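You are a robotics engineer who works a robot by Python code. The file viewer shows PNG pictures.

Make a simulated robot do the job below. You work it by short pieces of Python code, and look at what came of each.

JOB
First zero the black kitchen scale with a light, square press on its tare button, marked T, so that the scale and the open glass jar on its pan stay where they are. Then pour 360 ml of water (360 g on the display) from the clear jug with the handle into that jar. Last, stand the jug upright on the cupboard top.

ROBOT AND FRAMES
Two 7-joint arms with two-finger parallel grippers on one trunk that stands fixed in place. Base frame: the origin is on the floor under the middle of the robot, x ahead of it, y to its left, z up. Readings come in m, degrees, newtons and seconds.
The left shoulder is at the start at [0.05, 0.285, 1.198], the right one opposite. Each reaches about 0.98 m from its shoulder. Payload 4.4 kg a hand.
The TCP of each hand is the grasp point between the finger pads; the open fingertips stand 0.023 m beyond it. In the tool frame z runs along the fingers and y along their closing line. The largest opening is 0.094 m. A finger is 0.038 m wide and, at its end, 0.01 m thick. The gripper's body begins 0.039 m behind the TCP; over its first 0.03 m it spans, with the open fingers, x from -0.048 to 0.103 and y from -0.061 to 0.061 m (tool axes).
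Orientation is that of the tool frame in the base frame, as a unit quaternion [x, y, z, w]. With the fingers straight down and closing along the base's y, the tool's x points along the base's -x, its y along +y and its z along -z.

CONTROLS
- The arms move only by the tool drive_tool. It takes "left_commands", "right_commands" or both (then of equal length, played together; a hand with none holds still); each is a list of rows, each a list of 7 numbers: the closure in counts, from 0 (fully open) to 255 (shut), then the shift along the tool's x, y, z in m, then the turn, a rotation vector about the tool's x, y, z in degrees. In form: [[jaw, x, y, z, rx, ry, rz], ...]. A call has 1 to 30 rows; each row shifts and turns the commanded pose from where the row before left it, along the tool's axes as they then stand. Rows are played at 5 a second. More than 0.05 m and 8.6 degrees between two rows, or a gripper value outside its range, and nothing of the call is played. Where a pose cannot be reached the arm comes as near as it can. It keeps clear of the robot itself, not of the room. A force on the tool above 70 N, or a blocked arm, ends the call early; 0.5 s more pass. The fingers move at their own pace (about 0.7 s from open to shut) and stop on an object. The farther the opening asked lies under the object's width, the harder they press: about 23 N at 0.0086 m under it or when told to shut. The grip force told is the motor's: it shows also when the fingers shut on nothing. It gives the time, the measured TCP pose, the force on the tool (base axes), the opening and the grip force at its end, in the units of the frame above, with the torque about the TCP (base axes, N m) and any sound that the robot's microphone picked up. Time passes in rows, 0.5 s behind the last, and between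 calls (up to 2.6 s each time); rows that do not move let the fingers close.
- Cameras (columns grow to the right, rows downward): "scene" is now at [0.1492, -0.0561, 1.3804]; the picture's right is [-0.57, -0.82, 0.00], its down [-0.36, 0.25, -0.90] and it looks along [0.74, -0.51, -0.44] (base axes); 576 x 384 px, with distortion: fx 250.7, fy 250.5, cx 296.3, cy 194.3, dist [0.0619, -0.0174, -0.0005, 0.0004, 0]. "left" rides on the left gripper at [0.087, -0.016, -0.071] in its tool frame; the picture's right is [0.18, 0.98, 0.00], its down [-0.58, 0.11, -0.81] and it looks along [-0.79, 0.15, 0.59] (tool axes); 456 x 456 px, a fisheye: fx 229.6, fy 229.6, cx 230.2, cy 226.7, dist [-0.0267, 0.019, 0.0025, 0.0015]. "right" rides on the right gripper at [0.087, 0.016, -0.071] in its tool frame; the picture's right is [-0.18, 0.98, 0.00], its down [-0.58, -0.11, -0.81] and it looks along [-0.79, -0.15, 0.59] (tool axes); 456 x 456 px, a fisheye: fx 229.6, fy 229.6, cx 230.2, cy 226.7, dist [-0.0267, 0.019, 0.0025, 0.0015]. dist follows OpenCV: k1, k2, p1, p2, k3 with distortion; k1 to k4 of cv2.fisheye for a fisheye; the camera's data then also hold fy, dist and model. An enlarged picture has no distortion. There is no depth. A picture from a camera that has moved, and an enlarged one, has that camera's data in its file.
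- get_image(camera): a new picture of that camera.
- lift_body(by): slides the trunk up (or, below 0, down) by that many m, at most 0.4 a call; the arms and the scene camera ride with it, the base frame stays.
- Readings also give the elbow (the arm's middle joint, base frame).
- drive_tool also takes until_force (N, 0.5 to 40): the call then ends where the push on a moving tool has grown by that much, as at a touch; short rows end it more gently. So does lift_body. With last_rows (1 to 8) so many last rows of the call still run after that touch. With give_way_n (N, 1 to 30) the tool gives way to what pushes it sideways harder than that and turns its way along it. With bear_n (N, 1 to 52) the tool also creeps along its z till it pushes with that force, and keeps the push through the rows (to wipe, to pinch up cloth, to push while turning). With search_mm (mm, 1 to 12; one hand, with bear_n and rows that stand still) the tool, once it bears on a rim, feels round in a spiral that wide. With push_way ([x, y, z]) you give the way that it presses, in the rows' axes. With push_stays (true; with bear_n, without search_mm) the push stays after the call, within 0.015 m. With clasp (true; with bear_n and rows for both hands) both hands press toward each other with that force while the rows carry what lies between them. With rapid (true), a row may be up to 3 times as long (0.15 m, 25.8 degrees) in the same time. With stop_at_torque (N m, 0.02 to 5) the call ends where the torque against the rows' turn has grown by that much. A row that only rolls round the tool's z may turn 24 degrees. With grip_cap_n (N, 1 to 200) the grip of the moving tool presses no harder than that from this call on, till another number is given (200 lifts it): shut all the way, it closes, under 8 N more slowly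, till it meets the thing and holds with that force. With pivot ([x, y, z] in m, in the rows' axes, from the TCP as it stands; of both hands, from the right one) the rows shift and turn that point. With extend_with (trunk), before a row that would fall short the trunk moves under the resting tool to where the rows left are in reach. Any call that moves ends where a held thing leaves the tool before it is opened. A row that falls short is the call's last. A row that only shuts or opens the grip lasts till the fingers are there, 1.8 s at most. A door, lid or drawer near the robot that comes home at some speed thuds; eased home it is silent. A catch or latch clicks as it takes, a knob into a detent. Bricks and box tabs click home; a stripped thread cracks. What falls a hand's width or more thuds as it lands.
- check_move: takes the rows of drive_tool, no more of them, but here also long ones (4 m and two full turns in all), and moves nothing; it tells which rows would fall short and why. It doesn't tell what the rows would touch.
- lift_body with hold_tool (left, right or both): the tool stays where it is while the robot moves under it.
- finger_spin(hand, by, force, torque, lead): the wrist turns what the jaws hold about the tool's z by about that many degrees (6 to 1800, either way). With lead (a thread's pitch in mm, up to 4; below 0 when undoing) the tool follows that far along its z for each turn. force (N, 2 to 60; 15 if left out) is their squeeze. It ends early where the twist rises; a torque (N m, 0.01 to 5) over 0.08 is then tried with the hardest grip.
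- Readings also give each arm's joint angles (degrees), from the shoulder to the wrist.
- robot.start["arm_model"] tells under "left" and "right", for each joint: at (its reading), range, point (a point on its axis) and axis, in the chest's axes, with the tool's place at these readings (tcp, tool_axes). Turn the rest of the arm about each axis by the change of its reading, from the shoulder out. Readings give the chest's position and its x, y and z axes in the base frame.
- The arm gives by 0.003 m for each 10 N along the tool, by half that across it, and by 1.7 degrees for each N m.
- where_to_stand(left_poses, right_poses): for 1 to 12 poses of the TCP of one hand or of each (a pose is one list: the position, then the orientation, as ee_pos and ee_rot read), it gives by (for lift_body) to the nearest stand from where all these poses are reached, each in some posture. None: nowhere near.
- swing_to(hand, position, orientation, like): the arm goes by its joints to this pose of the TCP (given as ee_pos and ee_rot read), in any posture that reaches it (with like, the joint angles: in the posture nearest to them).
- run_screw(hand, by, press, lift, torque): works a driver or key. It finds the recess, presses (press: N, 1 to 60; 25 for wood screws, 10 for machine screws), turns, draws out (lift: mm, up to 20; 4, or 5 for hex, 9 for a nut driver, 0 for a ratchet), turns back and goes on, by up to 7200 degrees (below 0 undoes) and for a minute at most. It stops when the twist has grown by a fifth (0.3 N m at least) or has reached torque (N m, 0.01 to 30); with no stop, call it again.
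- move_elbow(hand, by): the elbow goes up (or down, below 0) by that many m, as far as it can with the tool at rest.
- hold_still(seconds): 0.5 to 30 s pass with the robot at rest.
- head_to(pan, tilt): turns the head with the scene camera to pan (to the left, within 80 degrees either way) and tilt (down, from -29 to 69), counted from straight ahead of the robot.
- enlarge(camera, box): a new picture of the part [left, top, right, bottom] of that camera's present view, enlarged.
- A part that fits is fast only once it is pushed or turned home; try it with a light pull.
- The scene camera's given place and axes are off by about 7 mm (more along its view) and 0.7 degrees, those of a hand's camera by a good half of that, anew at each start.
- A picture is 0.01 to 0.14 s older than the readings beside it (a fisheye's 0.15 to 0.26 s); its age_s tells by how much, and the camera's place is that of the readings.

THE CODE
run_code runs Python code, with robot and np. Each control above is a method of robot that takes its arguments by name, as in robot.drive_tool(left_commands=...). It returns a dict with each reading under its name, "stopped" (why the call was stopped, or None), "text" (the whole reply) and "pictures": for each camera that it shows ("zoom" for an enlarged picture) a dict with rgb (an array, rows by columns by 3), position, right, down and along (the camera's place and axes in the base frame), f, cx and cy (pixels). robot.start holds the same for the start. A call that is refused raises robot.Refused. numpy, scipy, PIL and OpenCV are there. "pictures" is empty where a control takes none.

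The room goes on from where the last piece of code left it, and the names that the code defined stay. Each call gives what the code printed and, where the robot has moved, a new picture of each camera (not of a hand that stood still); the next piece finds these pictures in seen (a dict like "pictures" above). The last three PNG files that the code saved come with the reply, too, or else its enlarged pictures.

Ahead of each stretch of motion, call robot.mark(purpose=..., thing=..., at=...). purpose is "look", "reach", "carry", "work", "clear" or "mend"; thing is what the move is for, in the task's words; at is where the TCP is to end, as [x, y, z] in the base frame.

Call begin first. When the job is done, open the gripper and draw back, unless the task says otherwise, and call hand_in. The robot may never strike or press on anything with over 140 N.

Request:
begin()

```text
The code runs in /workdir/runs/start0.
time_s: 0.0
left_ee_pos: [0.5853, -0.0671, 1.2355]
left_ee_rot: [0.0, 1.0, 0.0, 0.001]
left_ft_force: [1.0, 0.2, 0.6]
left_moment: [0.0, -0.01, 0.02]
left_grip_width: 0.0939
left_gripper_force: 0.0
left_joint angles: [93.0, 1.3, -64.9, 75.8, 86.6, -115.2, 74.5]
left_elbow: [0.47, 0.2752, 1.2296]
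right_ee_pos: [0.35, -0.4756, 1.2448]
right_ee_rot: [0.002, 1.0, 0.0, 0.001]
right_ft_force: [0.4, 0.3, 0.4]
right_moment: [0.01, 0.04, 0.02]
right_grip_width: 0.0938
right_gripper_force: 0.2
right_joint angles: [21.6, 122.8, -5.2, 125.4, 125.6, -87.1, 26.6]
right_elbow: [-0.0177, -0.6403, 1.4195]
trunk travel left (down, up): [-0.278, 0.286]
chest position: [-0.0, -0.0003, 1.1979]
chest axes: [[1.0, -0.0004, 0.0], [0.0004, 1.0, 0.0], [0.0, 0.0, 1.0]]
head pan, tilt: [-34.4, 26.1]
at 0 s; pictures: scene, right, left
```

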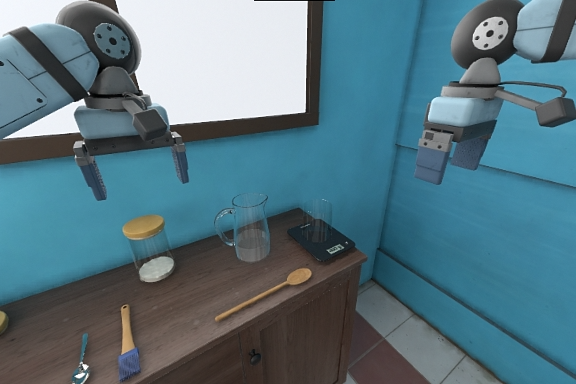

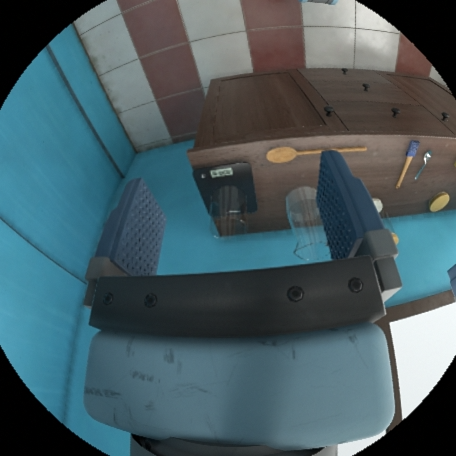

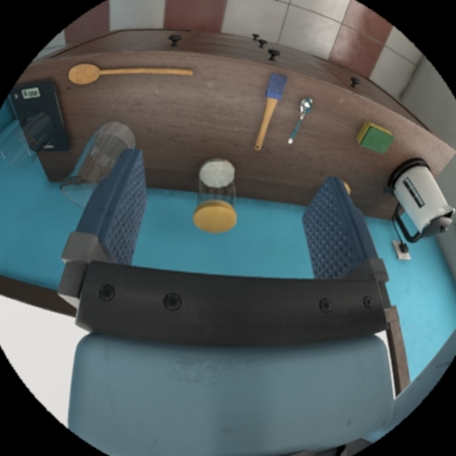

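```python
import json
print(robot.start.keys())
for k,v in robot.start['pictures'].items():
    print(k,{a:b for a,b in v.items() if a!='rgb'})
print(json.dumps(robot.start['arm_model']))
from PIL import Image
def save(p,n): Image.fromarray(np.asarray(p['rgb']).astype(np.uint8)).save(n)
z1=robot.enlarge(camera='scene',box=[270,180,380,270])['pictures']['zoom']; save(z1,'z1.png')
z2=robot.enlarge(camera='scene',box=[195,180,295,280])['pictures']['zoom']; save(z2,'z2.png')
z3=robot.enlarge(camera='right',box=[180,150,280,250])['pictures']['zoom']; save(z3,'z3.png')
print({a:b for a,b in z1.items() if a!='rgb'}, z1['rgb'].shape)
```

```text
dict_keys(['stopped', 'text', 'time_s', 'left_ee_pos', 'left_ee_rot', 'left_ft_force', 'left_moment', 'left_grip_width', 'left_gripper_force', 'left_joint angles', 'left_elbow', 'right_ee_pos', 'right_ee_rot', 'right_ft_force', 'right_moment', 'right_grip_width', 'right_gripper_force', 'right_joint angles', 'right_elbow', 'trunk travel left (down, up)', 'chest position', 'chest axes', 'head pan, tilt', 'pictures', 'arm_model'])
scene {'position': array([ 0.1492, -0.0561,  1.3804]), 'right': array([-0.5653, -0.8249,  0.    ]), 'down': array([-0.3629,  0.2487, -0.898 ]), 'along': array([ 0.7407, -0.5077, -0.44  ]), 'f': 250.7, 'cx': 296.3, 'cy': 194.3, 'fy': 250.5, 'dist': array([ 0.0619, -0.0174, -0.0005,  0.0004,  0.    ]), 'model': 'radial', 'age_s': 0.119}
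right {'position': array([ 0.2625, -0.4584,  1.3147]), 'right': array([ 0.1844,  0.9829, -0.0012]), 'down': array([ 0.5811, -0.1081,  0.8066]), 'along': array([ 0.7927, -0.1494, -0.591 ]), 'f': 229.6, 'cx': 230.2, 'cy': 226.7, 'fy': 229.6, 'dist': array([-0.0267,  0.019 ,  0.0025,  0.0015]), 'model': 'fisheye', 'age_s': 0.206}
left {'position': array([ 0.499 , -0.0839,  1.306 ]), 'right': array([-0.1867,  0.9824,  0.0017]), 'down': array([0.5815, 0.1091, 0.8062]), 'along': array([ 0.7918,  0.1514, -0.5918]), 'f': 229.6, 'cx': 230.2, 'cy': 226.7, 'fy': 229.6, 'dist': array([-0.0267,  0.019 ,  0.0025,  0.0015]), 'model': 'fisheye', 'age_s': 0.226}
{"left": {"at": [92.96, 1.29, -64.86, 75.79, 86.6, -115.17, 74.46], "range": [[-66.0, 170.0], [-23.0, 147.0], [-147.0, 147.0], [2.0, 144.0], [-164.0, 164.0], [-115.0, 115.0], [-172.0, 172.0]], "point": [[0.05, 0.2094, 0.0], [0.05, 0.285, 0.0], [0.1758, 0.2878, 0.0065], [0.4693, 0.2764, 0.0302], [0.5198, 0.1696, 0.0835], [0.5861, -0.0675, 0.1991], [0.5861, -0.0675, 0.1441]], "axis": [[0.0, -1.0, 0.0], [-0.0516, 0.0, 0.9987], [-0.9984, -0.0225, -0.0516], [0.0563, -0.4247, -0.9036], [-0.2436, 0.8718, -0.425], [-0.9632, -0.2688, 0.0007], [0.0007, -0.0001, 1.0]], "slides": [false, false, false, false, false, false, false], "tcp": [0.586, -0.0675, 0.0371], "tool_axes": [[-1.0, -0.0009, 0.0007], [-0.0009, 1.0, 0.0001], [-0.0007, 0.0001, -1.0]]}, "right": {"at": [21.64, 122.8, -5.23, 125.42, 125.57, -87.06, 26.64], "range": [[-66.0, 170.0], [-23.0, 147.0], [-147.0, 147.0], [2.0, 144.0], [-164.0, 164.0], [-115.0, 115.0], [-172.0, 172.0]], "point": [[0.05, -0.2094, 0.0], [0.05, -0.285, 0.0], [0.0248, -0.3909, 0.0634], [-0.0148, -0.639, 0.2174], [0.1073, -0.5961, 0.2225], [0.3503, -0.4745, 0.2088], [0.3503, -0.4746, 0.1538]], "axis": [[0.0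, -1.0, 0.0], [-0.9295, 0.0, -0.3687], [-0.1997, -0.8406, 0.5035], [-0.2239, 0.5394, 0.8117], [0.8931, 0.4469, -0.0507], [0.4475, -0.8943, 0.001], [0.0009, -0.0006, -1.0]], "slides": [false, false, false, false, false, false, false], "tcp": [0.3504, -0.4746, 0.0468], "tool_axes": [[-1.0, 0.0009, -0.0009], [0.0009, 1.0, -0.0006], [0.0009, -0.0006, -1.0]]}}
{'position': array([ 0.1492, -0.0561,  1.3804]), 'right': array([-0.5653, -0.8249,  0.    ]), 'down': array([-0.3629,  0.2487, -0.898 ]), 'along': array([ 0.7407, -0.5077, -0.44  ]), 'f': 1074.3, 'cx': 166.2, 'cy': 61.2, 'age_s': 0.119} (384, 576, 3)
at 0 s; pictures: z1.png, z2.png, z3.png
```

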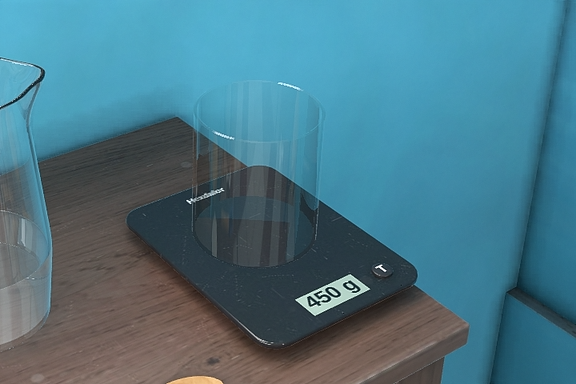

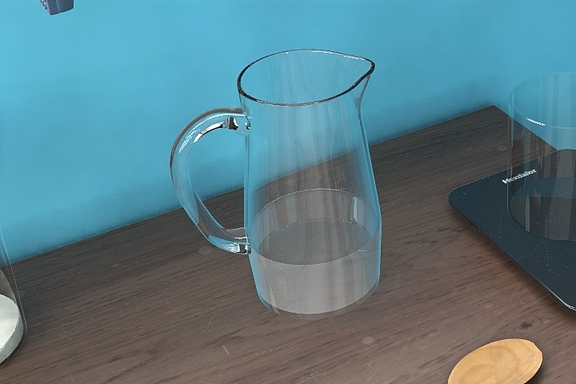

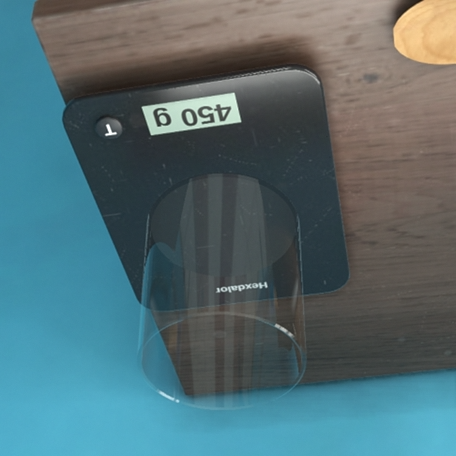

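```python
def meta(p): return {a:b for a,b in p.items() if a!='rgb'}
print(meta(z2)); print(meta(z3))
z4=robot.enlarge(camera='left',box=[45,110,155,220])['pictures']['zoom']; save(z4,'z4.png')
z5=robot.enlarge(camera='left',box=[0,70,100,170])['pictures']['zoom']; save(z5,'z5.png')
z6=robot.enlarge(camera='right',box=[260,175,360,275])['pictures']['zoom']; save(z6,'z6.png')
print(meta(z4),meta(z5),meta(z6))
```

```text
{'position': array([ 0.1492, -0.0561,  1.3804]), 'right': array([-0.5653, -0.8249,  0.    ]), 'down': array([-0.3629,  0.2487, -0.898 ]), 'along': array([ 0.7407, -0.5077, -0.44  ]), 'f': 967.4, 'cx': 484.1, 'cy': 55.1, 'age_s': 0.119}
{'position': array([ 0.2625, -0.4584,  1.3147]), 'right': array([ 0.1844,  0.9829, -0.0012]), 'down': array([ 0.5811, -0.1081,  0.8066]), 'along': array([ 0.7927, -0.1494, -0.591 ]), 'f': 987.1, 'cx': 229.0, 'cy': 351.4, 'age_s': 0.206}
{'position': array([ 0.499 , -0.0839,  1.306 ]), 'right': array([-0.1867,  0.9824,  0.0017]), 'down': array([0.5815, 0.1091, 0.8062]), 'along': array([ 0.7918,  0.1514, -0.5918]), 'f': 528.1, 'cx': 635.9, 'cy': 436.2, 'age_s': 0.226} {'position': array([ 0.499 , -0.0839,  1.306 ]), 'right': array([-0.1867,  0.9824,  0.0017]), 'down': array([0.5815, 0.1091, 0.8062]), 'along': array([ 0.7918,  0.1514, -0.5918]), 'f': 245.5, 'cx': 526.2, 'cy': 526.2, 'age_s': 0.226} {'position': array([ 0.2625, -0.4584,  1.3147]), 'right': array([ 0.1844,  0.9829, -0.0012]), 'down': array([ 0.5811, -0.1081,  0.8066]), 'along': array([ 0.7927, -0.1494, -0.591 ]), 'f': 872.8, 'cx': -114.2, 'cy': 235.5, 'age_s': 0.206}
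at 0 s; pictures: z4.png, z5.png, z6.png
```

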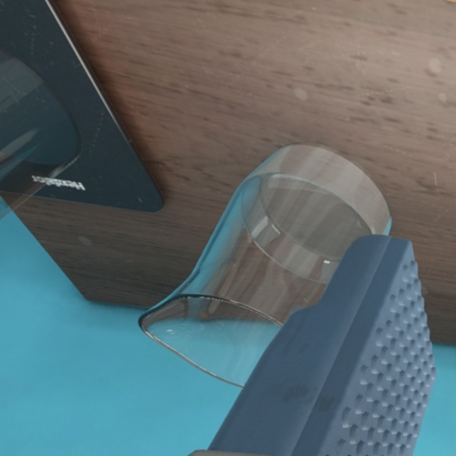

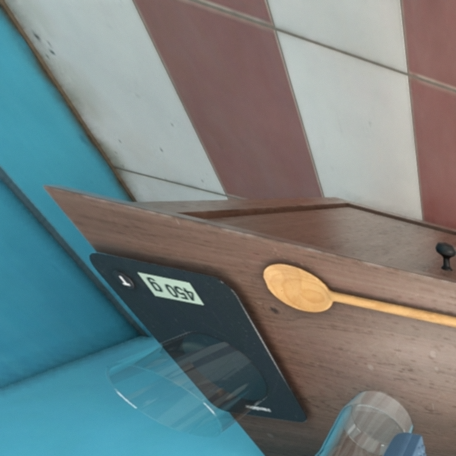

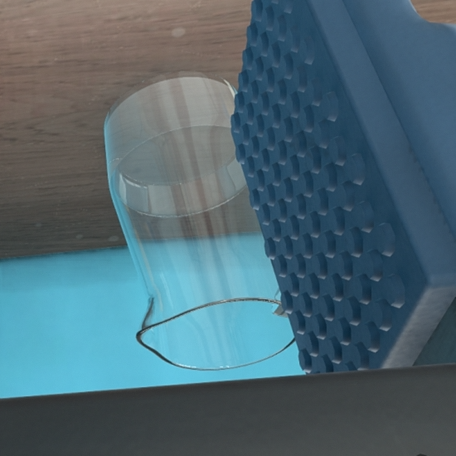

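```python
def ray(p,u,v):
    d=p['right']*(u-p['cx'])/p['f']+p['down']*(v-p['cy'])/p.get('fy',p['f'])+p['along']
    return np.array(p['position'],float), d/np.linalg.norm(d)
def tri(*obs):
    A=np.zeros((3,3));b=np.zeros(3);rs=[]
    for p,u,v in obs:
        o,d=ray(p,u,v);M=np.eye(3)-np.outer(d,d);A+=M;b+=M@o;rs.append((o,M))
    x=np.linalg.solve(A,b)
    return x.round(4),[round(float(np.linalg.norm(M@(x-o))),4) for o,M in rs]
def onz(p,u,v,z):
    o,d=ray(p,u,v);return (o+d*(z-o[2])/d[2]).round(4)
def proj(p,X):
    d=np.asarray(X,float)-p['position'];zz=d@p['along']
    return np.stack([p['cx']+p['f']*(d@p['right'])/zz,p['cy']+p['f']*(d@p['down'])/zz],-1)
print('T',tri((z1,381.5,269),(z3,109,129),(z5,125,282)))
print('T sr',tri((z1,381.5,269),(z3,109,129)),tri((z3,109,129),(z5,125,282)))
print('disp corner', tri((z1,296,299),(z3,241,122),(z5,203,305)))
print('disp corner', tri((z1,370,289),(z3,142,107),(z5,138,273)))
print('cupb corner', tri((z1,468,324),(z3,33,0),(z5,47,186)), tri((z1,468,324),(z5,47,186)))
print('cupb back corner', tri((z1,177,117),(z4,87,300)),tri((z1,177,117),(z3,185,396),(z4,87,300)))
print('spout', tri((z2,374,65),(z4,140,321),(z6,138,336)))
print('logo H', tri((z1,188,202),(z3,266,286),(z4,83,186)))
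```

```text
T (array([ 0.6689, -0.6211,  0.8221]), [0.0124, 0.0069, 0.0092])
T sr (array([ 0.6458, -0.6073,  0.8422]), [0.0059, 0.0059]) (array([ 0.673 , -0.616 ,  0.8257]), [0.0048, 0.0048])
disp corner (array([ 0.6782, -0.5353,  0.8225]), [0.0112, 0.006, 0.0082])
disp corner (array([ 0.6556, -0.5955,  0.821 ]), [0.0121, 0.0067, 0.0086])
cupb corner (array([ 0.5917, -0.648 ,  0.7976]), [0.0101, 0.0094, 0.0112]) (array([ 0.6098, -0.69  ,  0.7644]), [0.0002, 0.0002])
cupb back corner (array([ 1.0848, -0.7132,  0.7445]), [0.0002, 0.0002]) (array([ 1.0121, -0.6471,  0.8027]), [0.0128, 0.0056, 0.0095])
spout (array([ 0.8123, -0.3878,  1.0136]), [0.0081, 0.0058, 0.0031])
logo H (array([ 0.8429, -0.5439,  0.8223]), [0.011, 0.0051, 0.0078])
at 0 s; pictures: none, as the robot has not moved
```

```python
import cv2, time
from scipy.spatial.transform import Rotation as Rot
def Z(cam,box): return robot.enlarge(camera=cam,box=[int(b) for b in box])['pictures']['zoom']
def projfull(p,X):
    d=np.atleast_2d(np.asarray(X,float))-p['position']
    c=np.stack([d@p['right'],d@p['down'],d@p['along']],-1)
    if p.get('model')=='fisheye':
        r=np.hypot(c[:,0],c[:,1]);th=np.arctan2(r,c[:,2]);k=p['dist']
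        td=th*(1+k[0]*th**2+k[1]*th**4+k[2]*th**6+k[3]*th**8)
        return np.stack([p['cx']+p['f']*td*c[:,0]/r,p['cy']+p['fy']*td*c[:,1]/r],-1)
    x=c[:,0]/c[:,2];y=c[:,1]/c[:,2]
    if 'dist' in p:
        k=p['dist'];r2=x*x+y*y;s=1+k[0]*r2+k[1]*r2**2
        x,y=x*s+2*k[2]*x*y+k[3]*(r2+2*x*x),y*s+k[2]*(r2+2*y*y)+2*k[3]*x*y
    return np.stack([p['cx']+p['f']*x,p['cy']+p.get('fy',p['f'])*y],-1)
X0,X1,Y0,Y1=0.5,1.1,-0.75,0.35
def ortho(ps,z,res=0.001):
    xs=np.arange(X1,X0,-res);ys=np.arange(Y1,Y0,-res)
    G=np.stack(list(np.meshgrid(xs,ys,indexing='ij'))+[np.full((len(xs),len(ys)),z)],-1)
    out=np.zeros(G.shape,np.uint8);best=np.zeros(G.shape[:2])
    for p in ps:
        uv=proj(p,G).astype(np.float32);h,w=p['rgb'].shape[:2]
        m=np.minimum(np.minimum(uv[...,0],w-1-uv[...,0]),np.minimum(uv[...,1],h-1-uv[...,1]))
        m[(G-p['position'])@p['along']<=0]=-1
        im=cv2.remap(np.asarray(p['rgb']).astype(np.uint8),uv[...,0],uv[...,1],cv2.INTER_LINEAR)
        k=m>best;out[k]=im[k];best[k]=m[k]
    return out
t=time.time()
T0={'scene':[Z('scene',[x,y,x+120,y+80]) for x,y in [(260,200),(170,210),(190,270),(80,240),(90,300),(0,270),(0,304)]],
    'right':[Z('right',[x,y,x+100,y+100]) for x,y in [(180,140),(260,130),(345,125)]],
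    'left':[Z('left',[x,y,x+90,y+90]) for x,y in [(10,70),(30,110),(70,45),(100,110),(140,40),(170,105),(220,45),(250,110),(300,70)]]}
print(time.time()-t)
O={k:ortho(v,0.80) for k,v in T0.items()}
for k in O: Image.fromarray(O[k]).save('o_'+k+'.png')
```

```text
13.382820129394531
at 0 s; pictures: o_scene.png, o_right.png, o_left.png
```

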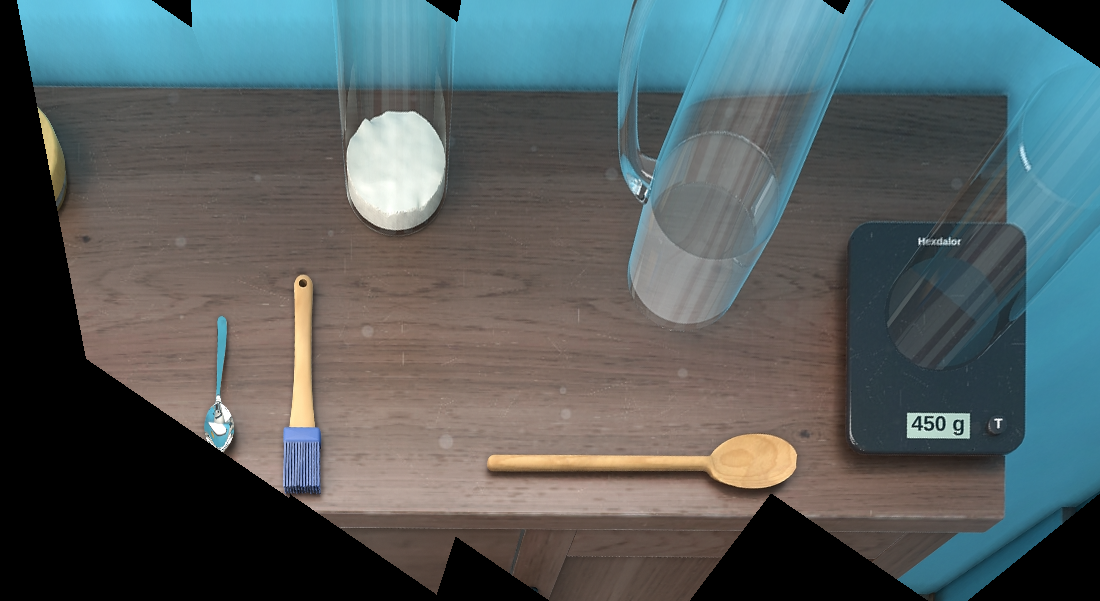

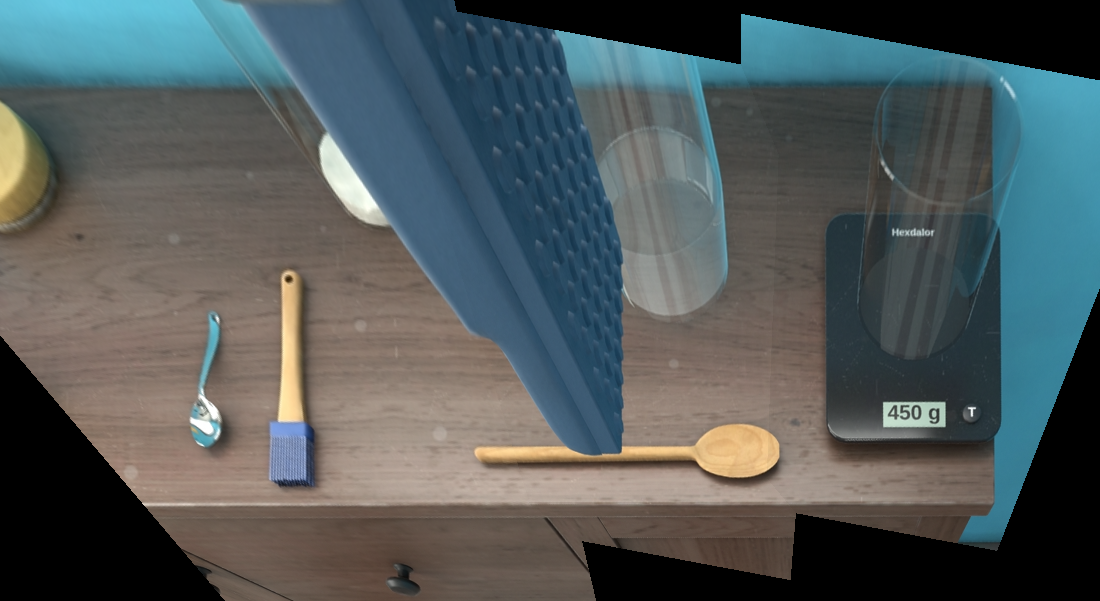

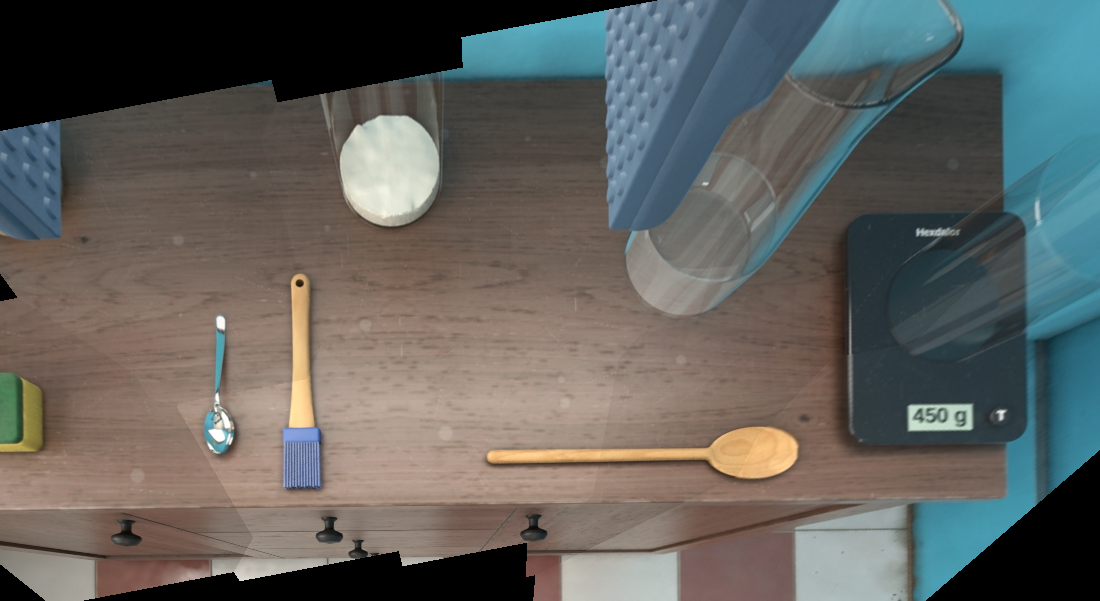

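```python
from scipy.optimize import least_squares
def hp(im):
    g=cv2.cvtColor(im,cv2.COLOR_RGB2GRAY).astype(np.float32)
    return cv2.GaussianBlur(g,(0,0),1.0)-cv2.GaussianBlur(g,(0,0),7)
def match(A,B,u,v,r=22,s=32):
    if min(u,v)-r-s<0 or u+r+s>=A.shape[1] or v+r+s>=A.shape[0]: return None
    R=cv2.matchTemplate(B[v-r-s:v+r+s+1,u-r-s:u+r+s+1],A[v-r:v+r+1,u-r:u+r+1],cv2.TM_CCOEFF_NORMED)
    _,m,_,(i,j)=cv2.minMaxLoc(R)
    if not(0<i<2*s and 0<j<2*s): return None
    di=(R[j,i-1]-R[j,i+1])/(2*(R[j,i-1]-2*m+R[j,i+1]));dj=(R[j-1,i]-R[j+1,i])/(2*(R[j-1,i]-2*m+R[j+1,i]))
    return u+i-s+di,v+j-s+dj,m
H={k:hp(v) for k,v in O.items()}
def o2w(u,v,z=0.8): return np.array([X1-v*0.001,Y1-u*0.001,z])
def CR(p): return np.stack([p['right'],p['down'],p['along']],1)
def ob_w(cam,p,X):
    d=CR(p).T@(X-p['position']);return (cam,np.array(p['position']),CR(p),d/np.linalg.norm(d))
def ob(cam,p,u,v):
    o,d=ray(p,u,v);return ob_w(cam,p,o+d)
pts=[]
cands=[(85,239),(181,242),(257,178),(367,331),(403,358),(446,441),(566,413),(508,391),(683,373),(805,434),(957,184),(578,315),(330,233),(535,148),(170,290),(800,260),(880,160),(500,270),(780,350)]
for (u,v),kind in [(c,'top') for c in cands]+[((938,425),'scale'),((939,241),'scale')]:
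    obs=[ob_w('scene',T0['scene'][0],o2w(u,v))];s=''
    for k in['left','right']:
        m=match(H['scene'],H[k],u,v,r=20 if kind=='top' else 14)
        if m: s+=f' {k} {m[0]-u:.1f} {m[1]-v:.1f} {m[2]:.2f}'
        if m and m[2]>0.6: obs.append(ob_w(k,T0[k][0],o2w(m[0],m[1])))
    print(u,v,s)
    if len(obs)>1: pts.append(dict(kind=kind,obs=obs,x=o2w(u,v)))
```

```text
85 239  left -1.7 0.6 0.51 right -6.0 -2.2 0.54
181 242  left -2.6 -1.7 0.96 right -6.7 -3.1 0.96
257 178  left -4.4 -3.1 0.96 right -7.8 -2.9 0.96
367 331  left -2.0 -6.4 0.90 right -6.8 -5.8 0.98
403 358  left -1.8 -7.2 0.72 right -6.8 -6.5 0.92
446 441  left -0.3 -8.5 0.84 right -6.1 -7.9 0.96
566 413  left -1.1 -10.9 0.70 right -30.8 -5.2 0.30
508 391  left -1.5 -9.8 0.69 right -8.2 -7.7 0.72
683 373  left -1.5 -13.3 0.83 right -8.8 -9.4 0.97
805 434  left 1.9 -7.1 0.76 right -18.0 -10.1 0.78
957 184  left -4.3 -20.0 0.66 right 22.8 10.3 0.30
578 315  left -3.0 -11.0 0.92 right 25.0 20.0 0.25
330 233  left -4.0 -4.9 0.91 right -8.5 -4.0 0.71
535 148  left -6.1 -10.0 0.95
170 290  left -1.4 -1.7 0.95 right -6.3 -3.6 0.94
800 260  left -2.7 -15.6 0.42 right -11.5 -9.0 0.92
880 160  left 25.5 -17.8 0.32 right -28.0 -9.0 0.40
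500 270  left -3.7 -9.1 0.97
780 350  left -1.6 -15.2 0.93 right -10.2 -10.1 0.91
938 425  left 1.8 -8.2 0.93 right -24.1 -11.1 0.98
939 241  left -8.4 -9.4 0.88 right -26.5 -9.2 0.95
at 0 s; pictures: none, as the robot has not moved
```

```python
pts=[p for p in pts if not np.allclose(p['x'],o2w(805,434))]
CAMS=['scene','left','right']
SIG={'scene':np.array([.004,.004,.006]+[np.radians(.45)]*3),'left':np.array([.0025,.0025,.003]+[np.radians(.28)]*3),'right':np.array([.0025,.0025,.003]+[np.radians(.28)]*3)}
def BA(pts,extra=None,sig=0.0008):
    def unpack(x):
        E={c:x[6*i:6*i+6]*SIG[c] for i,c in enumerate(CAMS)}
        return E,x[18],x[19],x[20:].reshape(-1,3)
    def res(x):
        E,zt,zs,P=unpack(x);r=list(x[:18]);RR={c:Rot.from_rotvec(E[c][3:]).as_matrix() for c in CAMS}
        for p,X in zip(pts,P):
            if p['kind']=='top': r.append((X[2]-zt)/0.0001)
            if p['kind']=='scale': r.append((X[2]-zs)/0.0005)
            for c,o,R,d in p['obs']:
                v=(R@RR[c]).T@(X-o-R@E[c][:3]);v/=np.linalg.norm(v);r+=list((v-d)/p.get('sig',sig))
        if extra: r+=extra(E,zt,zs,P)
        return np.array(r)
    x0=np.r_[np.zeros(18),.8,.82,np.concatenate([p['x'] for p in pts])]
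    s=least_squares(res,x0,x_scale=np.r_[np.ones(18),np.full(len(x0)-18,0.003)],loss='soft_l1',f_scale=2)
    cov=np.linalg.inv(s.jac.T@s.jac);E,zt,zs,P=unpack(s.x)
    print('cost',s.cost,'zt',zt,np.sqrt(cov[18,18]),'zs',zs,'last pt sd',np.sqrt(np.diag(cov)[-3:]))
    for c in CAMS: print(c,(E[c][:3]*1000).round(1),np.degrees(E[c][3:]).round(2))
    return E,zt,zs,P
E,zt,zs,P=BA(pts)
def C(cam,p):
    q=dict(p);R=CR(p);q['position']=p['position']+R@E[cam][:3];R2=R@Rot.from_rotvec(E[cam][3:]).as_matrix()
    q['right'],q['down'],q['along']=R2.T;return q
c1,c2,c3,c4,c5,c6=C('scene',z1),C('scene',z2),C('right',z3),C('left',z4),C('left',z5),C('right',z6)
print('T',tri((c1,381.5,269),(c3,109,129),(c5,125,282)))
print('spout', tri((c2,374,65),(c4,140,321),(c6,138,336)))
print(P[-2:])
za=Z('scene',[208,186,278,232]);save(za,'za.png')
zb=Z('scene',[208,220,278,266]);save(zb,'zb.png')
zc=Z('scene',[285,192,365,246]);save(zc,'zc.png')
```

```text
cost 18.120226649847513 zt 0.8044985833162996 0.00506656758326667 zs 0.8215179487342111 last pt sd [0.00595499 0.00393408 0.00518394]
scene [-2.3 -1.  12.6] [ 0.11 -0.74 -0.24]
left [ 1.8 -1.5 -0.5] [-0.17 -0.18  0.38]
right [-1.5  1.  -1.2] [-0.18 -0.   -0.08]
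T (array([ 0.6722, -0.6171,  0.8238]), [0.0007, 0.0005, 0.0009])
spout (array([ 0.8157, -0.3854,  1.0136]), [0.0006, 0.0012, 0.0018])
[[ 0.67095485 -0.56224604  0.82194993]
 [ 0.8483182  -0.56005593  0.82108597]]
at 0 s; pictures: za.png, zb.png, zc.png
```

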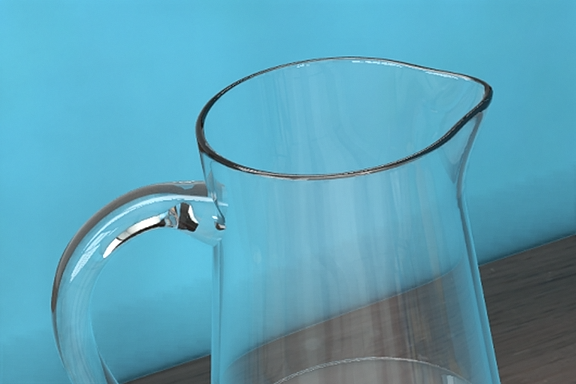

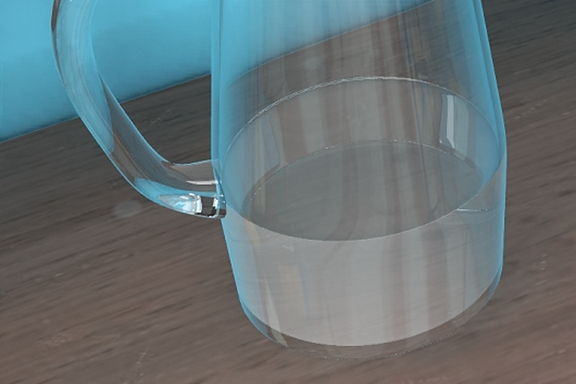

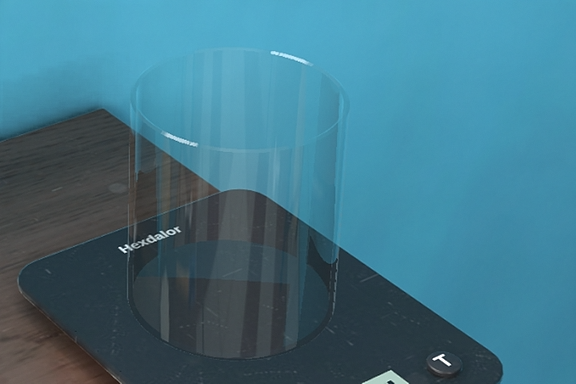

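```python
def fitcirc(obs,x0,z=None):
    def res(x):
        zz=x[3] if z is None else z;r=[]
        for cam,p,uv in obs:
            q=C(cam,p)
            for u,v in uv:
                o,d=ray(q,u,v);X=o+d*(zz-o[2])/d[2];r.append(np.hypot(X[0]-x[0],X[1]-x[1])-x[2])
        return np.array(r)
    s=least_squares(res,x0);return s.x.round(4),round(float(np.std(s.fun)),4)
def fits():
    print('jar rim',fitcirc([('scene',zc,[(130,102),(350,102),(240,48),(240,151),(180,139),(292,58),(170,63)]),('right',z3,[(138,360),(306,360),(222,312),(222,409),(168,397),(285,332)]),('left',z5,[(107,372),(232,427),(200,435),(150,368)])],[.78,-.56,.05,.95]))
    print('jar base',fitcirc([('scene',zc,[(128,305),(235,359),(160,343),(300,345),(336,300)]),('right',z3,[(222,173),(146,222),(299,220),(270,184),(175,184)])],[.78,-.56,.05,.82],z=zs))
    print('jug rim',fitcirc([('scene',za,[(198,135),(215,97),(270,69),(340,58),(240,168),(310,178),(380,168)]),('right',z6,[(240,299),(200,307),(275,302),(220,369),(270,357),(290,345)]),('left',z4,[(220,299),(260,313),(280,324),(240,385)])],[.82,-.33,.045,1.01]))
    print('water',fitcirc([('scene',zb,[(380,78),(300,94),(250,125),(450,92),(350,240),(280,232),(440,220),(490,180)]),('right',z6,[(170,217),(130,207),(220,203),(200,126),(150,138)]),('left',z4,[(247,230),(280,265),(320,282),(290,175)])],[.82,-.33,.055,.86]))
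    print('jug base',fitcirc([('scene',zb,[(360,360),(290,350),(440,340),(490,302),(250,322)]),('right',z6,[(185,71),(140,82),(112,107),(220,78)]),('left',z4,[(305,144),(345,156),(380,190),(275,153)])],[.82,-.33,.055,.8],z=zt))
fits()
```

```text
jar rim (array([ 0.7761, -0.5621,  0.0547,  0.9439]), 0.0033)
jar base (array([ 0.7793, -0.5635,  0.0554,  0.82  ]), 0.0012)
jug rim (array([ 0.83  , -0.3242,  0.0494,  1.0144]), 0.0005)
water (array([ 0.8303, -0.3252,  0.0559,  0.8655]), 0.0009)
jug base (array([ 0.8315, -0.3251,  0.0542,  0.8   ]), 0.0013)
at 0 s; pictures: none, as the robot has not moved
```

```python
J=np.array([0.830,-0.3245,zt]);hd=np.array([0.229,0.973,0]);hd/=np.linalg.norm(hd);hn=np.cross([0,0,1],hd)
def onplane(cam,p,u,v,P0,n):
    o,d=ray(C(cam,p),u,v);return o+d*((P0-o)@n)/(d@n)
for nm,L in dict(outer=[(241,108),(220,109),(200,115),(185,128),(174,146),(170,165),(175,190),(187,215),(200,234),(218,248),(235,253),(249,254)],inner=[(243,132),(225,128),(208,135),(195,150),(190,168),(194,188),(205,208),(218,223),(232,229),(245,228)]).items():
    print(nm,[(round(float((X-J)@hd),3),round(float(X[2]-zt),3)) for X in [onplane('scene',z2,u,v,J,hn) for u,v in L]])
q=C('scene',z2)
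# body profile
for u,v in [(238,85),(243,110),(245,140),(244,180),(245,220),(250,260),(259,295),(360,112),(368,150),(376,190),(381,220),(381,260)]:
    o,d=ray(q,u,v);dh=d[:2]/np.linalg.norm(d[:2]);t=((J-o)[:2]@dh)/np.linalg.norm(d[:2]);X=o+t*d
    print(u,v,round(np.linalg.norm((X-J)[:2]),4),round(X[2]-zt,3))
zd=Z('scene',[205,200,255,252]);save(zd,'zd.png')
ze=Z('scene',[400,90,540,190]);save(ze,'ze.png')
zf=Z('scene',[50,90,210,205]);save(zf,'zf.png')
```

```text
outer [(0.049, 0.189), (0.066, 0.191), (0.082, 0.189), (0.094, 0.18), (0.105, 0.165), (0.11, 0.148), (0.11, 0.124), (0.104, 0.098), (0.096, 0.076), (0.083, 0.058), (0.07, 0.049), (0.058, 0.045)]
inner [(0.05, 0.167), (0.064, 0.173), (0.078, 0.17), (0.089, 0.158), (0.095, 0.142), (0.095, 0.122), (0.089, 0.101), (0.08, 0.084), (0.069, 0.075), (0.059, 0.073)]
238 85 0.0491 0.208
243 110 0.0477 0.185
245 140 0.0491 0.157
244 180 0.0541 0.119
245 220 0.0576 0.079
250 260 0.0579 0.036
259 295 0.0542 -0.004
360 112 0.0471 0.172
368 150 0.0518 0.134
376 190 0.0565 0.093
381 220 0.0593 0.061
381 260 0.0572 0.017
at 0 s; pictures: zd.png, ze.png, zf.png
```

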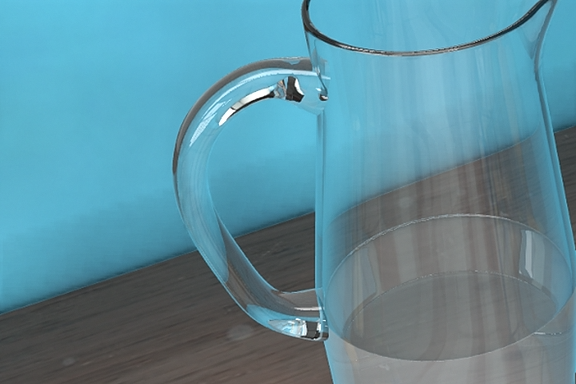

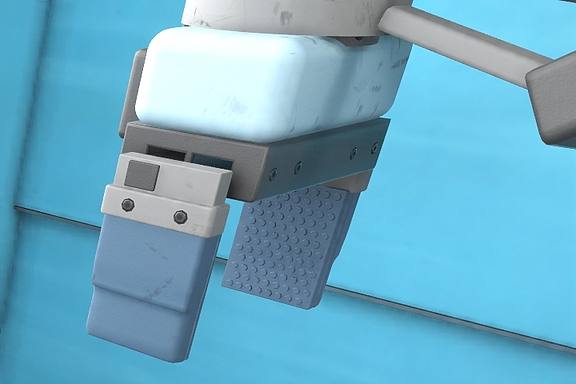

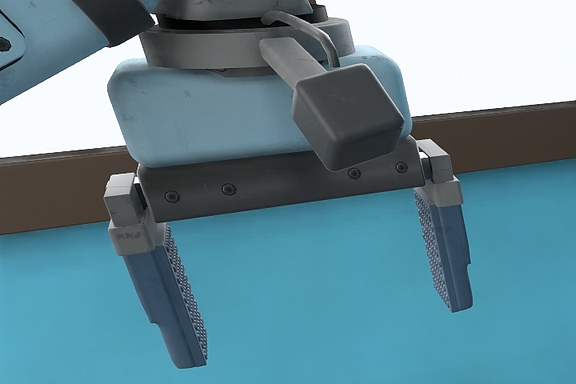

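```python
gl=Z('left',[55,130,400,400]);save(gl,'gl.png')
gr=Z('right',[70,130,410,400]);save(gr,'gr.png')
def up(p,box,s,n):
    im=Image.fromarray(np.asarray(p['rgb']).astype(np.uint8)).crop(box);im.resize((im.width*s,im.height*s),Image.LANCZOS).save(n)
print(meta(gl),meta(gr))
```

```text
{'position': array([ 0.499 , -0.0839,  1.306 ]), 'right': array([-0.1867,  0.9824,  0.0017]), 'down': array([0.5815, 0.1091, 0.8062]), 'along': array([ 0.7918,  0.1514, -0.5918]), 'f': 179.1, 'cx': 233.7, 'cy': 164.3, 'age_s': 0.226} {'position': array([ 0.2625, -0.4584,  1.3147]), 'right': array([ 0.1844,  0.9829, -0.0012]), 'down': array([ 0.5811, -0.1081,  0.8066]), 'along': array([ 0.7927, -0.1494, -0.591 ]), 'f': 182.7, 'cx': 206.3, 'cy': 161.6, 'age_s': 0.206}
at 0 s; pictures: gl.png, gr.png
```

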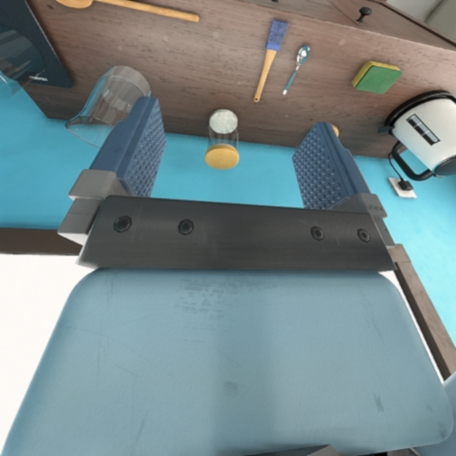

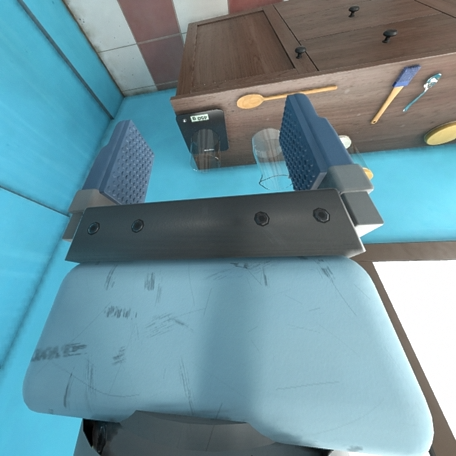

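```python
S=robot.start
def pose(r,h): return np.array(r[h+'_ee_pos']),Rot.from_quat(r[h+'_ee_rot']).as_matrix()
pl,Rl=pose(S,'left');pr,Rr=pose(S,'right')
sc=[]
for i,y in enumerate([-.04,-.02,.02,.04]):
    sc.append(dict(kind='s',sig=0.002,x=pl+Rl@[.02,y,-.045],obs=[ob('left',gl,*[(122,224),(186,227),(317,233),(364,236)][i]),ob('scene',zf,*[(402,167),(355,173),(229,189),(172,197)][i])]))
for i,y in enumerate([-.04,-.02,.02,.04]):
    sc.append(dict(kind='s',sig=0.002,x=pr+Rr@[.02,y,-.045],obs=[ob('right',gr,*[(94,229),(138,226),(262,219),(322,215)][i]),ob('scene',ze,*[(375,148),(357,153),(298,167),(273,175)][i])]))
def extra(E,zt,zs,P):
    a=(P[:4]-pl)@Rl;b=(P[4:8]-pr)@Rr;r=list(((a-b)/0.0006).ravel())
    for q in(a,b):
        r+=[(q[0,1]+q[3,1])/.001,(q[1,1]+q[2,1])/.001]+list((q[1:,0]-q[0,0])/.0002)+list((q[1:,2]-q[0,2])/.0002)
    return r
pts2=sc+pts+[dict(kind='f',sig=.0015,x=np.array([.8157,-.3854,1.0136]),obs=[ob('scene',z2,374,65),ob('left',z4,140,321),ob('right',z6,138,336)]),
   dict(kind='f',sig=.001,x=np.array([.672,-.617,.824]),obs=[ob('scene',z1,381.5,269),ob('right',z3,109,129),ob('left',z5,125,282)])]
E,zt,zs,P=BA(pts2,extra);print(((P[:4]-pl)@Rl).round(4),P[-2:])
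def tl(a,b): 
    x,e=tri((C('left',gl),*a),(C('scene',zf),*b));return ((x-pl)@Rl).round(4),e
def tr(a,b): 
    x,e=tri((C('right',gr),*a),(C('scene',ze),*b));return ((x-pr)@Rr).round(4),e
print('rail front +y',tr((336,188),(256,203)),'rail back +y',tr((362,252),(270,148)))
print('rail front -y',tr((86,208),(378,167)),tl((106,197),(423,184)))
print('finger tip +y,+x',tr((289,95),(186,359)),'-y',tr((129,121),(309,309)),tl((156,97),(449,310)),tl((318,123),(207,364)))
q=C('scene',ze)
def tp(q,p0,R0,u,v,ax,val):
    o,d=ray(q,u,v);o=(o-p0)@R0;d=d@R0;return (o+d*(val-o[ax])/d[ax]).round(4)
print('pad',[tp(q,pr,Rr,u,v,1,-.047) for u,v in [(220,284),(309,309),(345,190)]])
print('rail side',[tp(q,pr,Rr,u,v,1,.051) for u,v in [(130,122),(270,148),(256,203)]])
print('blue',[tp(q,pr,Rr,u,v,1,.05) for u,v in [(135,105),(155,35),(295,45),(280,135)]])
q=C('scene',zf)
print('blue L',[tp(q,pl,Rl,u,v,0,xx) for u,v,xx in [(108,85,.0),(125,155,.0),(400,70,.015),(412,125,.015)]])
```

```text
cost 27.33846939158529 zt 0.8022069459772784 0.0025804016455247976 zs 0.8190052305875022 last pt sd [0.00322448 0.00141525 0.00293938]
scene [-4.3 -1.6 12.5] [ 0.07 -0.41 -0.24]
left [-0.2 -1.2  0.7] [-0.13 -0.35  0.52]
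right [-2.7  0.2 -3.3] [-0.19 -0.3   0.02]
[[ 0.0301 -0.0393 -0.0525]
 [ 0.0301 -0.0215 -0.0525]
 [ 0.0301  0.0215 -0.0525]
 [ 0.0301  0.0394 -0.0526]] [[ 0.81652278 -0.38898062  1.01195162]
 [ 0.67200492 -0.62178089  0.8213556 ]]
rail front +y (array([ 0.03  ,  0.0465, -0.0435]), [0.0003, 0.0003]) rail back +y (array([ 0.0294,  0.046 , -0.0624]), [0.0003, 0.0003])
rail front -y (array([ 0.0308, -0.0454, -0.0445]), [0.0, 0.0]) (array([ 0.0306, -0.0462, -0.0447]), [0.0002, 0.0002])
finger tip +y,+x (array([0.0221, 0.0487, 0.0188]), [0.0, 0.0]) -y (array([ 0.0211, -0.05  ,  0.0192]), [0.0004, 0.0004]) (array([ 0.0243, -0.047 ,  0.0164]), [0.0005, 0.0005]) (array([0.0218, 0.0482, 0.0182]), [0.0008, 0.0008])
pad [array([-0.0157, -0.047 ,  0.0183]), array([ 0.0225, -0.047 ,  0.0184]), array([ 0.0216, -0.047 , -0.0331])]
rail side [array([-0.0192,  0.051 , -0.0638]), array([ 0.0316,  0.051 , -0.063 ]), array([ 0.0321,  0.051 , -0.0443])]
blue [array([-0.0193,  0.05  , -0.0699]), array([-0.0176,  0.05  , -0.0947]), array([ 0.0298,  0.05  , -0.0956]), array([ 0.0331,  0.05  , -0.0674])]
blue L [array([ 0.    ,  0.0492, -0.0895]), array([ 0.    ,  0.0517, -0.0636]), array([ 0.015 , -0.0488, -0.0891]), array([ 0.015 , -0.0489, -0.0664])]
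at 0 s; pictures: none, as the robot has not moved
```

```python
ft=[dict(kind='s',sig=.003,t=[.019,.047,.023],h='r',obs=[ob('right',gr,287,95),ob('scene',ze,187,359)]),
    dict(kind='s',sig=.003,t=[.019,-.047,.023],h='r',obs=[ob('right',gr,131,120.5),ob('scene',ze,309,309)]),
    dict(kind='s',sig=.003,t=[-.019,-.047,.023],h='r',obs=[ob('right',gr,154,154),ob('scene',ze,220,284)]),
    dict(kind='s',sig=.003,t=[.019,-.047,.023],h='l',obs=[ob('left',gl,157,97),ob('scene',zf,452,311)]),
    dict(kind='s',sig=.003,t=[-.019,-.047,.023],h='l',obs=[ob('left',gl,166,140)]),
    dict(kind='s',sig=.003,t=[-.019,.047,.023],h='l',obs=[ob('left',gl,293,156)]),
    dict(kind='s',sig=.003,t=[-.019,.047,.023],h='r',obs=[ob('right',gr,279,137)]),
    dict(kind='s',sig=.003,t=[.019,.047,.023],h='l',obs=[ob('left',gl,316,123),ob('scene',zf,207,364)])]
for f in ft: f['x']=(pr+Rr@f['t']) if f['h']=='r' else (pl+Rl@f['t'])
def extra2(E,zt,zs,P):
    r=extra(E,zt,zs,P)
    for f,X in zip(ft,P[8:16]): r+=list((X-f['x'])/0.001)
    return r
pts3=sc+ft+pts2[8:]
E,zt,zs,P=BA(pts3,extra2);print(((P[:4]-pl)@Rl).round(4),P[-2:]);print((P[8:16]-[f['x'] for f in ft]).round(4))
fits()
zg=Z('right',[195,165,220,190]);save(zg,'zg.png')
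zh=Z('scene',[330,236,358,255]);save(zh,'zh.png')
```

```text
cost 41.916563493914424 zt 0.7983628826798018 0.0017377520215608546 zs 0.8151822338959094 last pt sd [0.00223893 0.00137033 0.00220672]
scene [-6.5  0.5 17.1] [ 0.08 -0.4  -0.23]
left [-1.  -2.1  6.1] [-0.14 -0.36  0.52]
right [-2.  -0.6  2.1] [-0.2  -0.31  0.03]
[[ 0.0262 -0.0393 -0.0487]
 [ 0.0262 -0.0215 -0.0487]
 [ 0.0262  0.0215 -0.0487]
 [ 0.0262  0.0393 -0.0488]] [[ 0.82053926 -0.38915047  1.00816684]
 [ 0.67596988 -0.62193784  0.81753171]]
[[ 0.0005  0.0005  0.0003]
 [ 0.0009 -0.0006  0.0011]
 [-0.0003 -0.001   0.0001]
 [ 0.0002 -0.0007  0.0006]
 [-0.0014 -0.0007 -0.0012]
 [-0.0011  0.0016 -0.0002]
 [-0.0012  0.001  -0.0009]
 [ 0.0014  0.0005  0.0011]]
jar rim (array([ 0.7804, -0.5669,  0.055 ,  0.9384]), 0.0034)
jar base (array([ 0.7839, -0.5687,  0.0557,  0.82  ]), 0.0012)
jug rim (array([ 0.835 , -0.3276,  0.0494,  1.0094]), 0.0006)
water (array([ 0.8355, -0.3291,  0.0561,  0.8597]), 0.0009)
jug base (array([ 0.8368, -0.3291,  0.0545,  0.8   ]), 0.0013)
at 0 s; pictures: zg.png, zh.png
```

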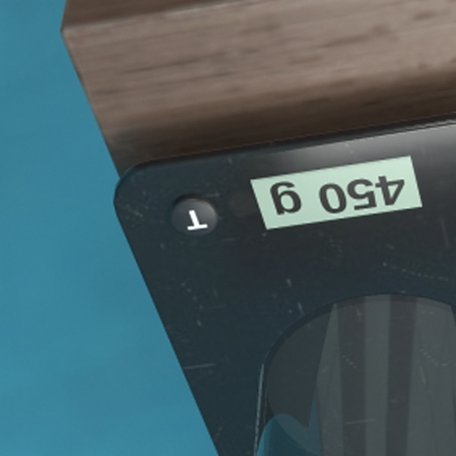

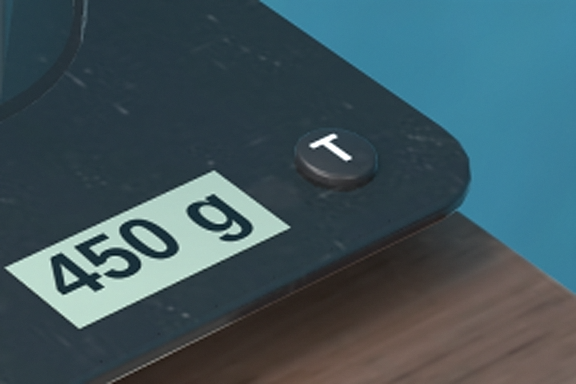

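```python
from scipy.spatial.transform import Slerp
def rv(ax,deg): ax=np.asarray(ax,float);return Rot.from_rotvec(ax/np.linalg.norm(ax)*np.radians(deg)).as_matrix()
RD=np.diag([-1.,1,-1])
def rows_from(p0,R0,wps):
    out=[]
    for j,p,R in wps:
        out.append([float(j)]+list(map(float,R0.T@(p-p0)))+list(map(float,np.degrees(Rot.from_matrix(R0.T@R).as_rotvec()))));p0,R0=p,R
    return out
def ease(n): t=np.arange(1,n+1)/n;return t*t*(3-2*t)
def bez(P,s):
    P=[np.asarray(p,float) for p in P]
    while len(P)>1: P=[a*(1-s)+b*s for a,b in zip(P,P[1:])]
    return P[0]
def sl(R0,R1,s): return R0@Rot.from_rotvec(Rot.from_matrix(R0.T@R1).as_rotvec()*s).as_matrix()
def lim(rows): a=np.array(rows);return np.linalg.norm(a[:,1:4],axis=1).max().round(4),np.linalg.norm(a[:,4:],axis=1).max().round(2)
Rp=rv([0,0,1],24)@RD
ph=np.array([0.670,-0.6235,0.878])
rows1=rows_from(pr,Rr,[(255,bez([pr,ph+[-0.03,0.0,0.14],ph],s),sl(Rr,Rp,s)) for s in ease(20)])
print(lim(rows1));print(robot.check_move(right_commands=rows1)['text'])
J=np.array([0.833,-0.3275,0.80]);fw=-hn
def graspR(pitch,roll): 
    yaw=np.degrees(np.arctan2(fw[1],fw[0]))
    return rv(fw,roll)@rv([0,0,1],yaw)@rv([0,1,0],-(90-pitch))@RD
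Rg=graspR(32,-8);pg=J+hd*0.102+[0,0,0.122];sp=J-hd*0.063+[0,0,.21];JAR=np.array([.782,-.568,.94])
print(Rg.round(2))
L=[list(pg)+list(Rot.from_matrix(Rg).as_quat())]
for th in[30,60,75,90]:
    M=rv(fw,th);p=JAR+hd*0.02+[0,0,.03]+M@(pg-sp);L.append(list(p)+list(Rot.from_matrix(M@Rg).as_quat()));print(p,(M@[0,0,1]).round(2))
print(robot.where_to_stand(right_poses=[[float(a) for a in l] for l in L])['text'])
```

```text
(np.float64(0.0429), np.float64(1.81))
right hand would fall short: row 18, 19 (row 18: joint 1, 2, 5 at its end (1 is at the shoulder); short by 0.01 m and 1.0 degrees; another posture of the arm reaches the last pose; with extend_with the robot looks for a place from which the rows are in reach)
[[-0.54  0.23  0.81]
 [ 0.01  0.96 -0.27]
 [-0.84 -0.14 -0.52]]
[ 0.82939844 -0.36660836  0.97628976] [-0.11 -0.49  0.87]
[ 0.82294164 -0.39404273  1.06889419] [-0.2  -0.84  0.5 ]
[ 0.81583886 -0.42422178  1.10660169] [-0.22 -0.94  0.26]
[ 0.80674227 -0.46287236  1.135     ] [-0.23 -0.97 -0.  ]
by: -0.1
at 0 s; pictures: scene
```

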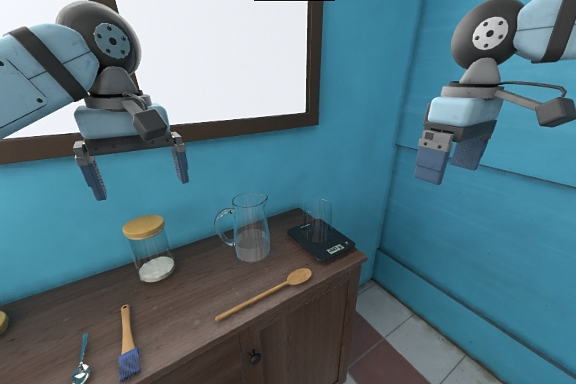

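```python
AM=S['arm_model']['right'];q0=np.array(AM['at']);RG=np.array(AM['range']);AP=np.array(AM['point']);AX=np.array(AM['axis'])
def fk(q,cz=1.1979):
    R=np.eye(3);t=np.array([0,0,cz]);pts_=[]
    for i in range(7):
        pts_.append(R@AP[i]+t);M=rv(AX[i],q[i]-q0[i]);t=t+R@(AP[i]-M@AP[i]);R=R@M
    return R@np.array(AM['tcp'])+t,R@np.array(AM['tool_axes']).T,np.array(pts_)
def ik(p,R,qi,cz=1.1979,w=1e-5,qref=None):
    qref=qi if qref is None else qref
    def res(q):
        a,B,_=fk(q,cz);return np.r_[a-p,0.2*Rot.from_matrix(B.T@R).as_rotvec(),w*(q-qref)]
    s=least_squares(res,np.clip(qi,RG[:,0]+3.1,RG[:,1]-3.1),bounds=(RG[:,0]+3,RG[:,1]-3),max_nfev=60)
    return s.x,np.linalg.norm(s.fun[:6])
np.set_printoptions(suppress=True,linewidth=170)
rng=np.random.default_rng(0)
def sols(p,R,cz=1.1979,n=14):
    for i in range(n):
        q,e=ik(p,R,rng.uniform(RG[:,0],RG[:,1]) if i else q0,cz)
        if e<.002: print(q.round(0),fk(q,cz)[2][3].round(2))
print('press');sols(ph-[0,0,.04],Rp)
print('grasp');sols(pg,Rg)
M=rv(fw,82);pp=JAR+hd*0.02+[0,0,.03]+M@(pg-sp)
print('pour');sols(pp,M@Rg)
```

```text
press
[ 52.  52. -51.  59.  67. -85. -24.] [ 0.27 -0.61  1.04]
[  98.   48. -144.   59.  -55.   54.  153.] [ 0.34 -0.59  1.22]
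[  98.   12.  144.   59. -134.  -51.  -75.] [ 0.46 -0.39  1.24]
[ 84.   1. 112.  59. -96. -68. -84.] [ 0.47 -0.31  1.15]
[  40.   29.    5.   59. -161.  103.  137.] [ 0.3  -0.49  0.93]
[ 41.  39. -14.  59.  38. -98. -34.] [ 0.28 -0.54  0.96]
[ 42.  43. -22.  59.  46. -95. -31.] [ 0.27 -0.56  0.98]
[ 50.  51. -46.  59.  64. -87. -25.] [ 0.27 -0.6   1.03]
[  40.   36.   -8.   59. -147.  100.  144.] [ 0.28 -0.53  0.95]
grasp
[ 42.  -9.  -1.  66. -30. -55.  18.] [ 0.34 -0.22  0.9 ]
[  97.   15. -137.   66.   41.  -47.  103.] [ 0.46 -0.38  1.24]
[ 42. -14.   7.  66. -35. -51.  12.] [ 0.34 -0.18  0.91]
[  74.   24.  -89.   66. -161.   60. -105.] [ 0.43 -0.44  1.09]
[ 46.   7. -27.  66. -15. -61.  37.] [ 0.36 -0.33  0.92]
[ 70.  24. -82.  66.  15. -61.  71.] [ 0.42 -0.44  1.07]
pour
[-63. 131.  38.  82. 119.  18.  71.] [ 0.31 -0.59  1.31]
[-63. 131.  38.  82. 119.  18.  72.] [ 0.31 -0.59  1.32]
[  46.   40.  -21.   82. -121.   34. -113.] [ 0.3  -0.55  0.99]
[-55. 142.  18.  82. -61. -29. -93.] [ 0.33 -0.54  1.37]
[  92.   58. -101.   82.    1.   -6.  169.] [ 0.29 -0.63  1.2 ]
[ -58.  136.   28.   82.  -62.  -23. -100.] [ 0.32 -0.57  1.35]
[ 56.  51. -44.  82.  62. -23.  81.] [ 0.29 -0.6   1.06]
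[ 43.  15.  11.  82.  46. -56.  44.] [ 0.34 -0.4   0.92]
[ 72.  57. -71.  82.  55. -12. 102.] [ 0.28 -0.63  1.13]
[ 50.  -1.  32.  82.  33. -67.  28.] [ 0.38 -0.29  0.94]
[ 102.   56. -116.   82.  140.    8.   37.] [ 0.29 -0.62  1.24]
[  81.   58.  -84.   82. -137.    9.  -60.] [ 0.28 -0.63  1.16]
at 0 s; pictures: none, as the robot has not moved
```

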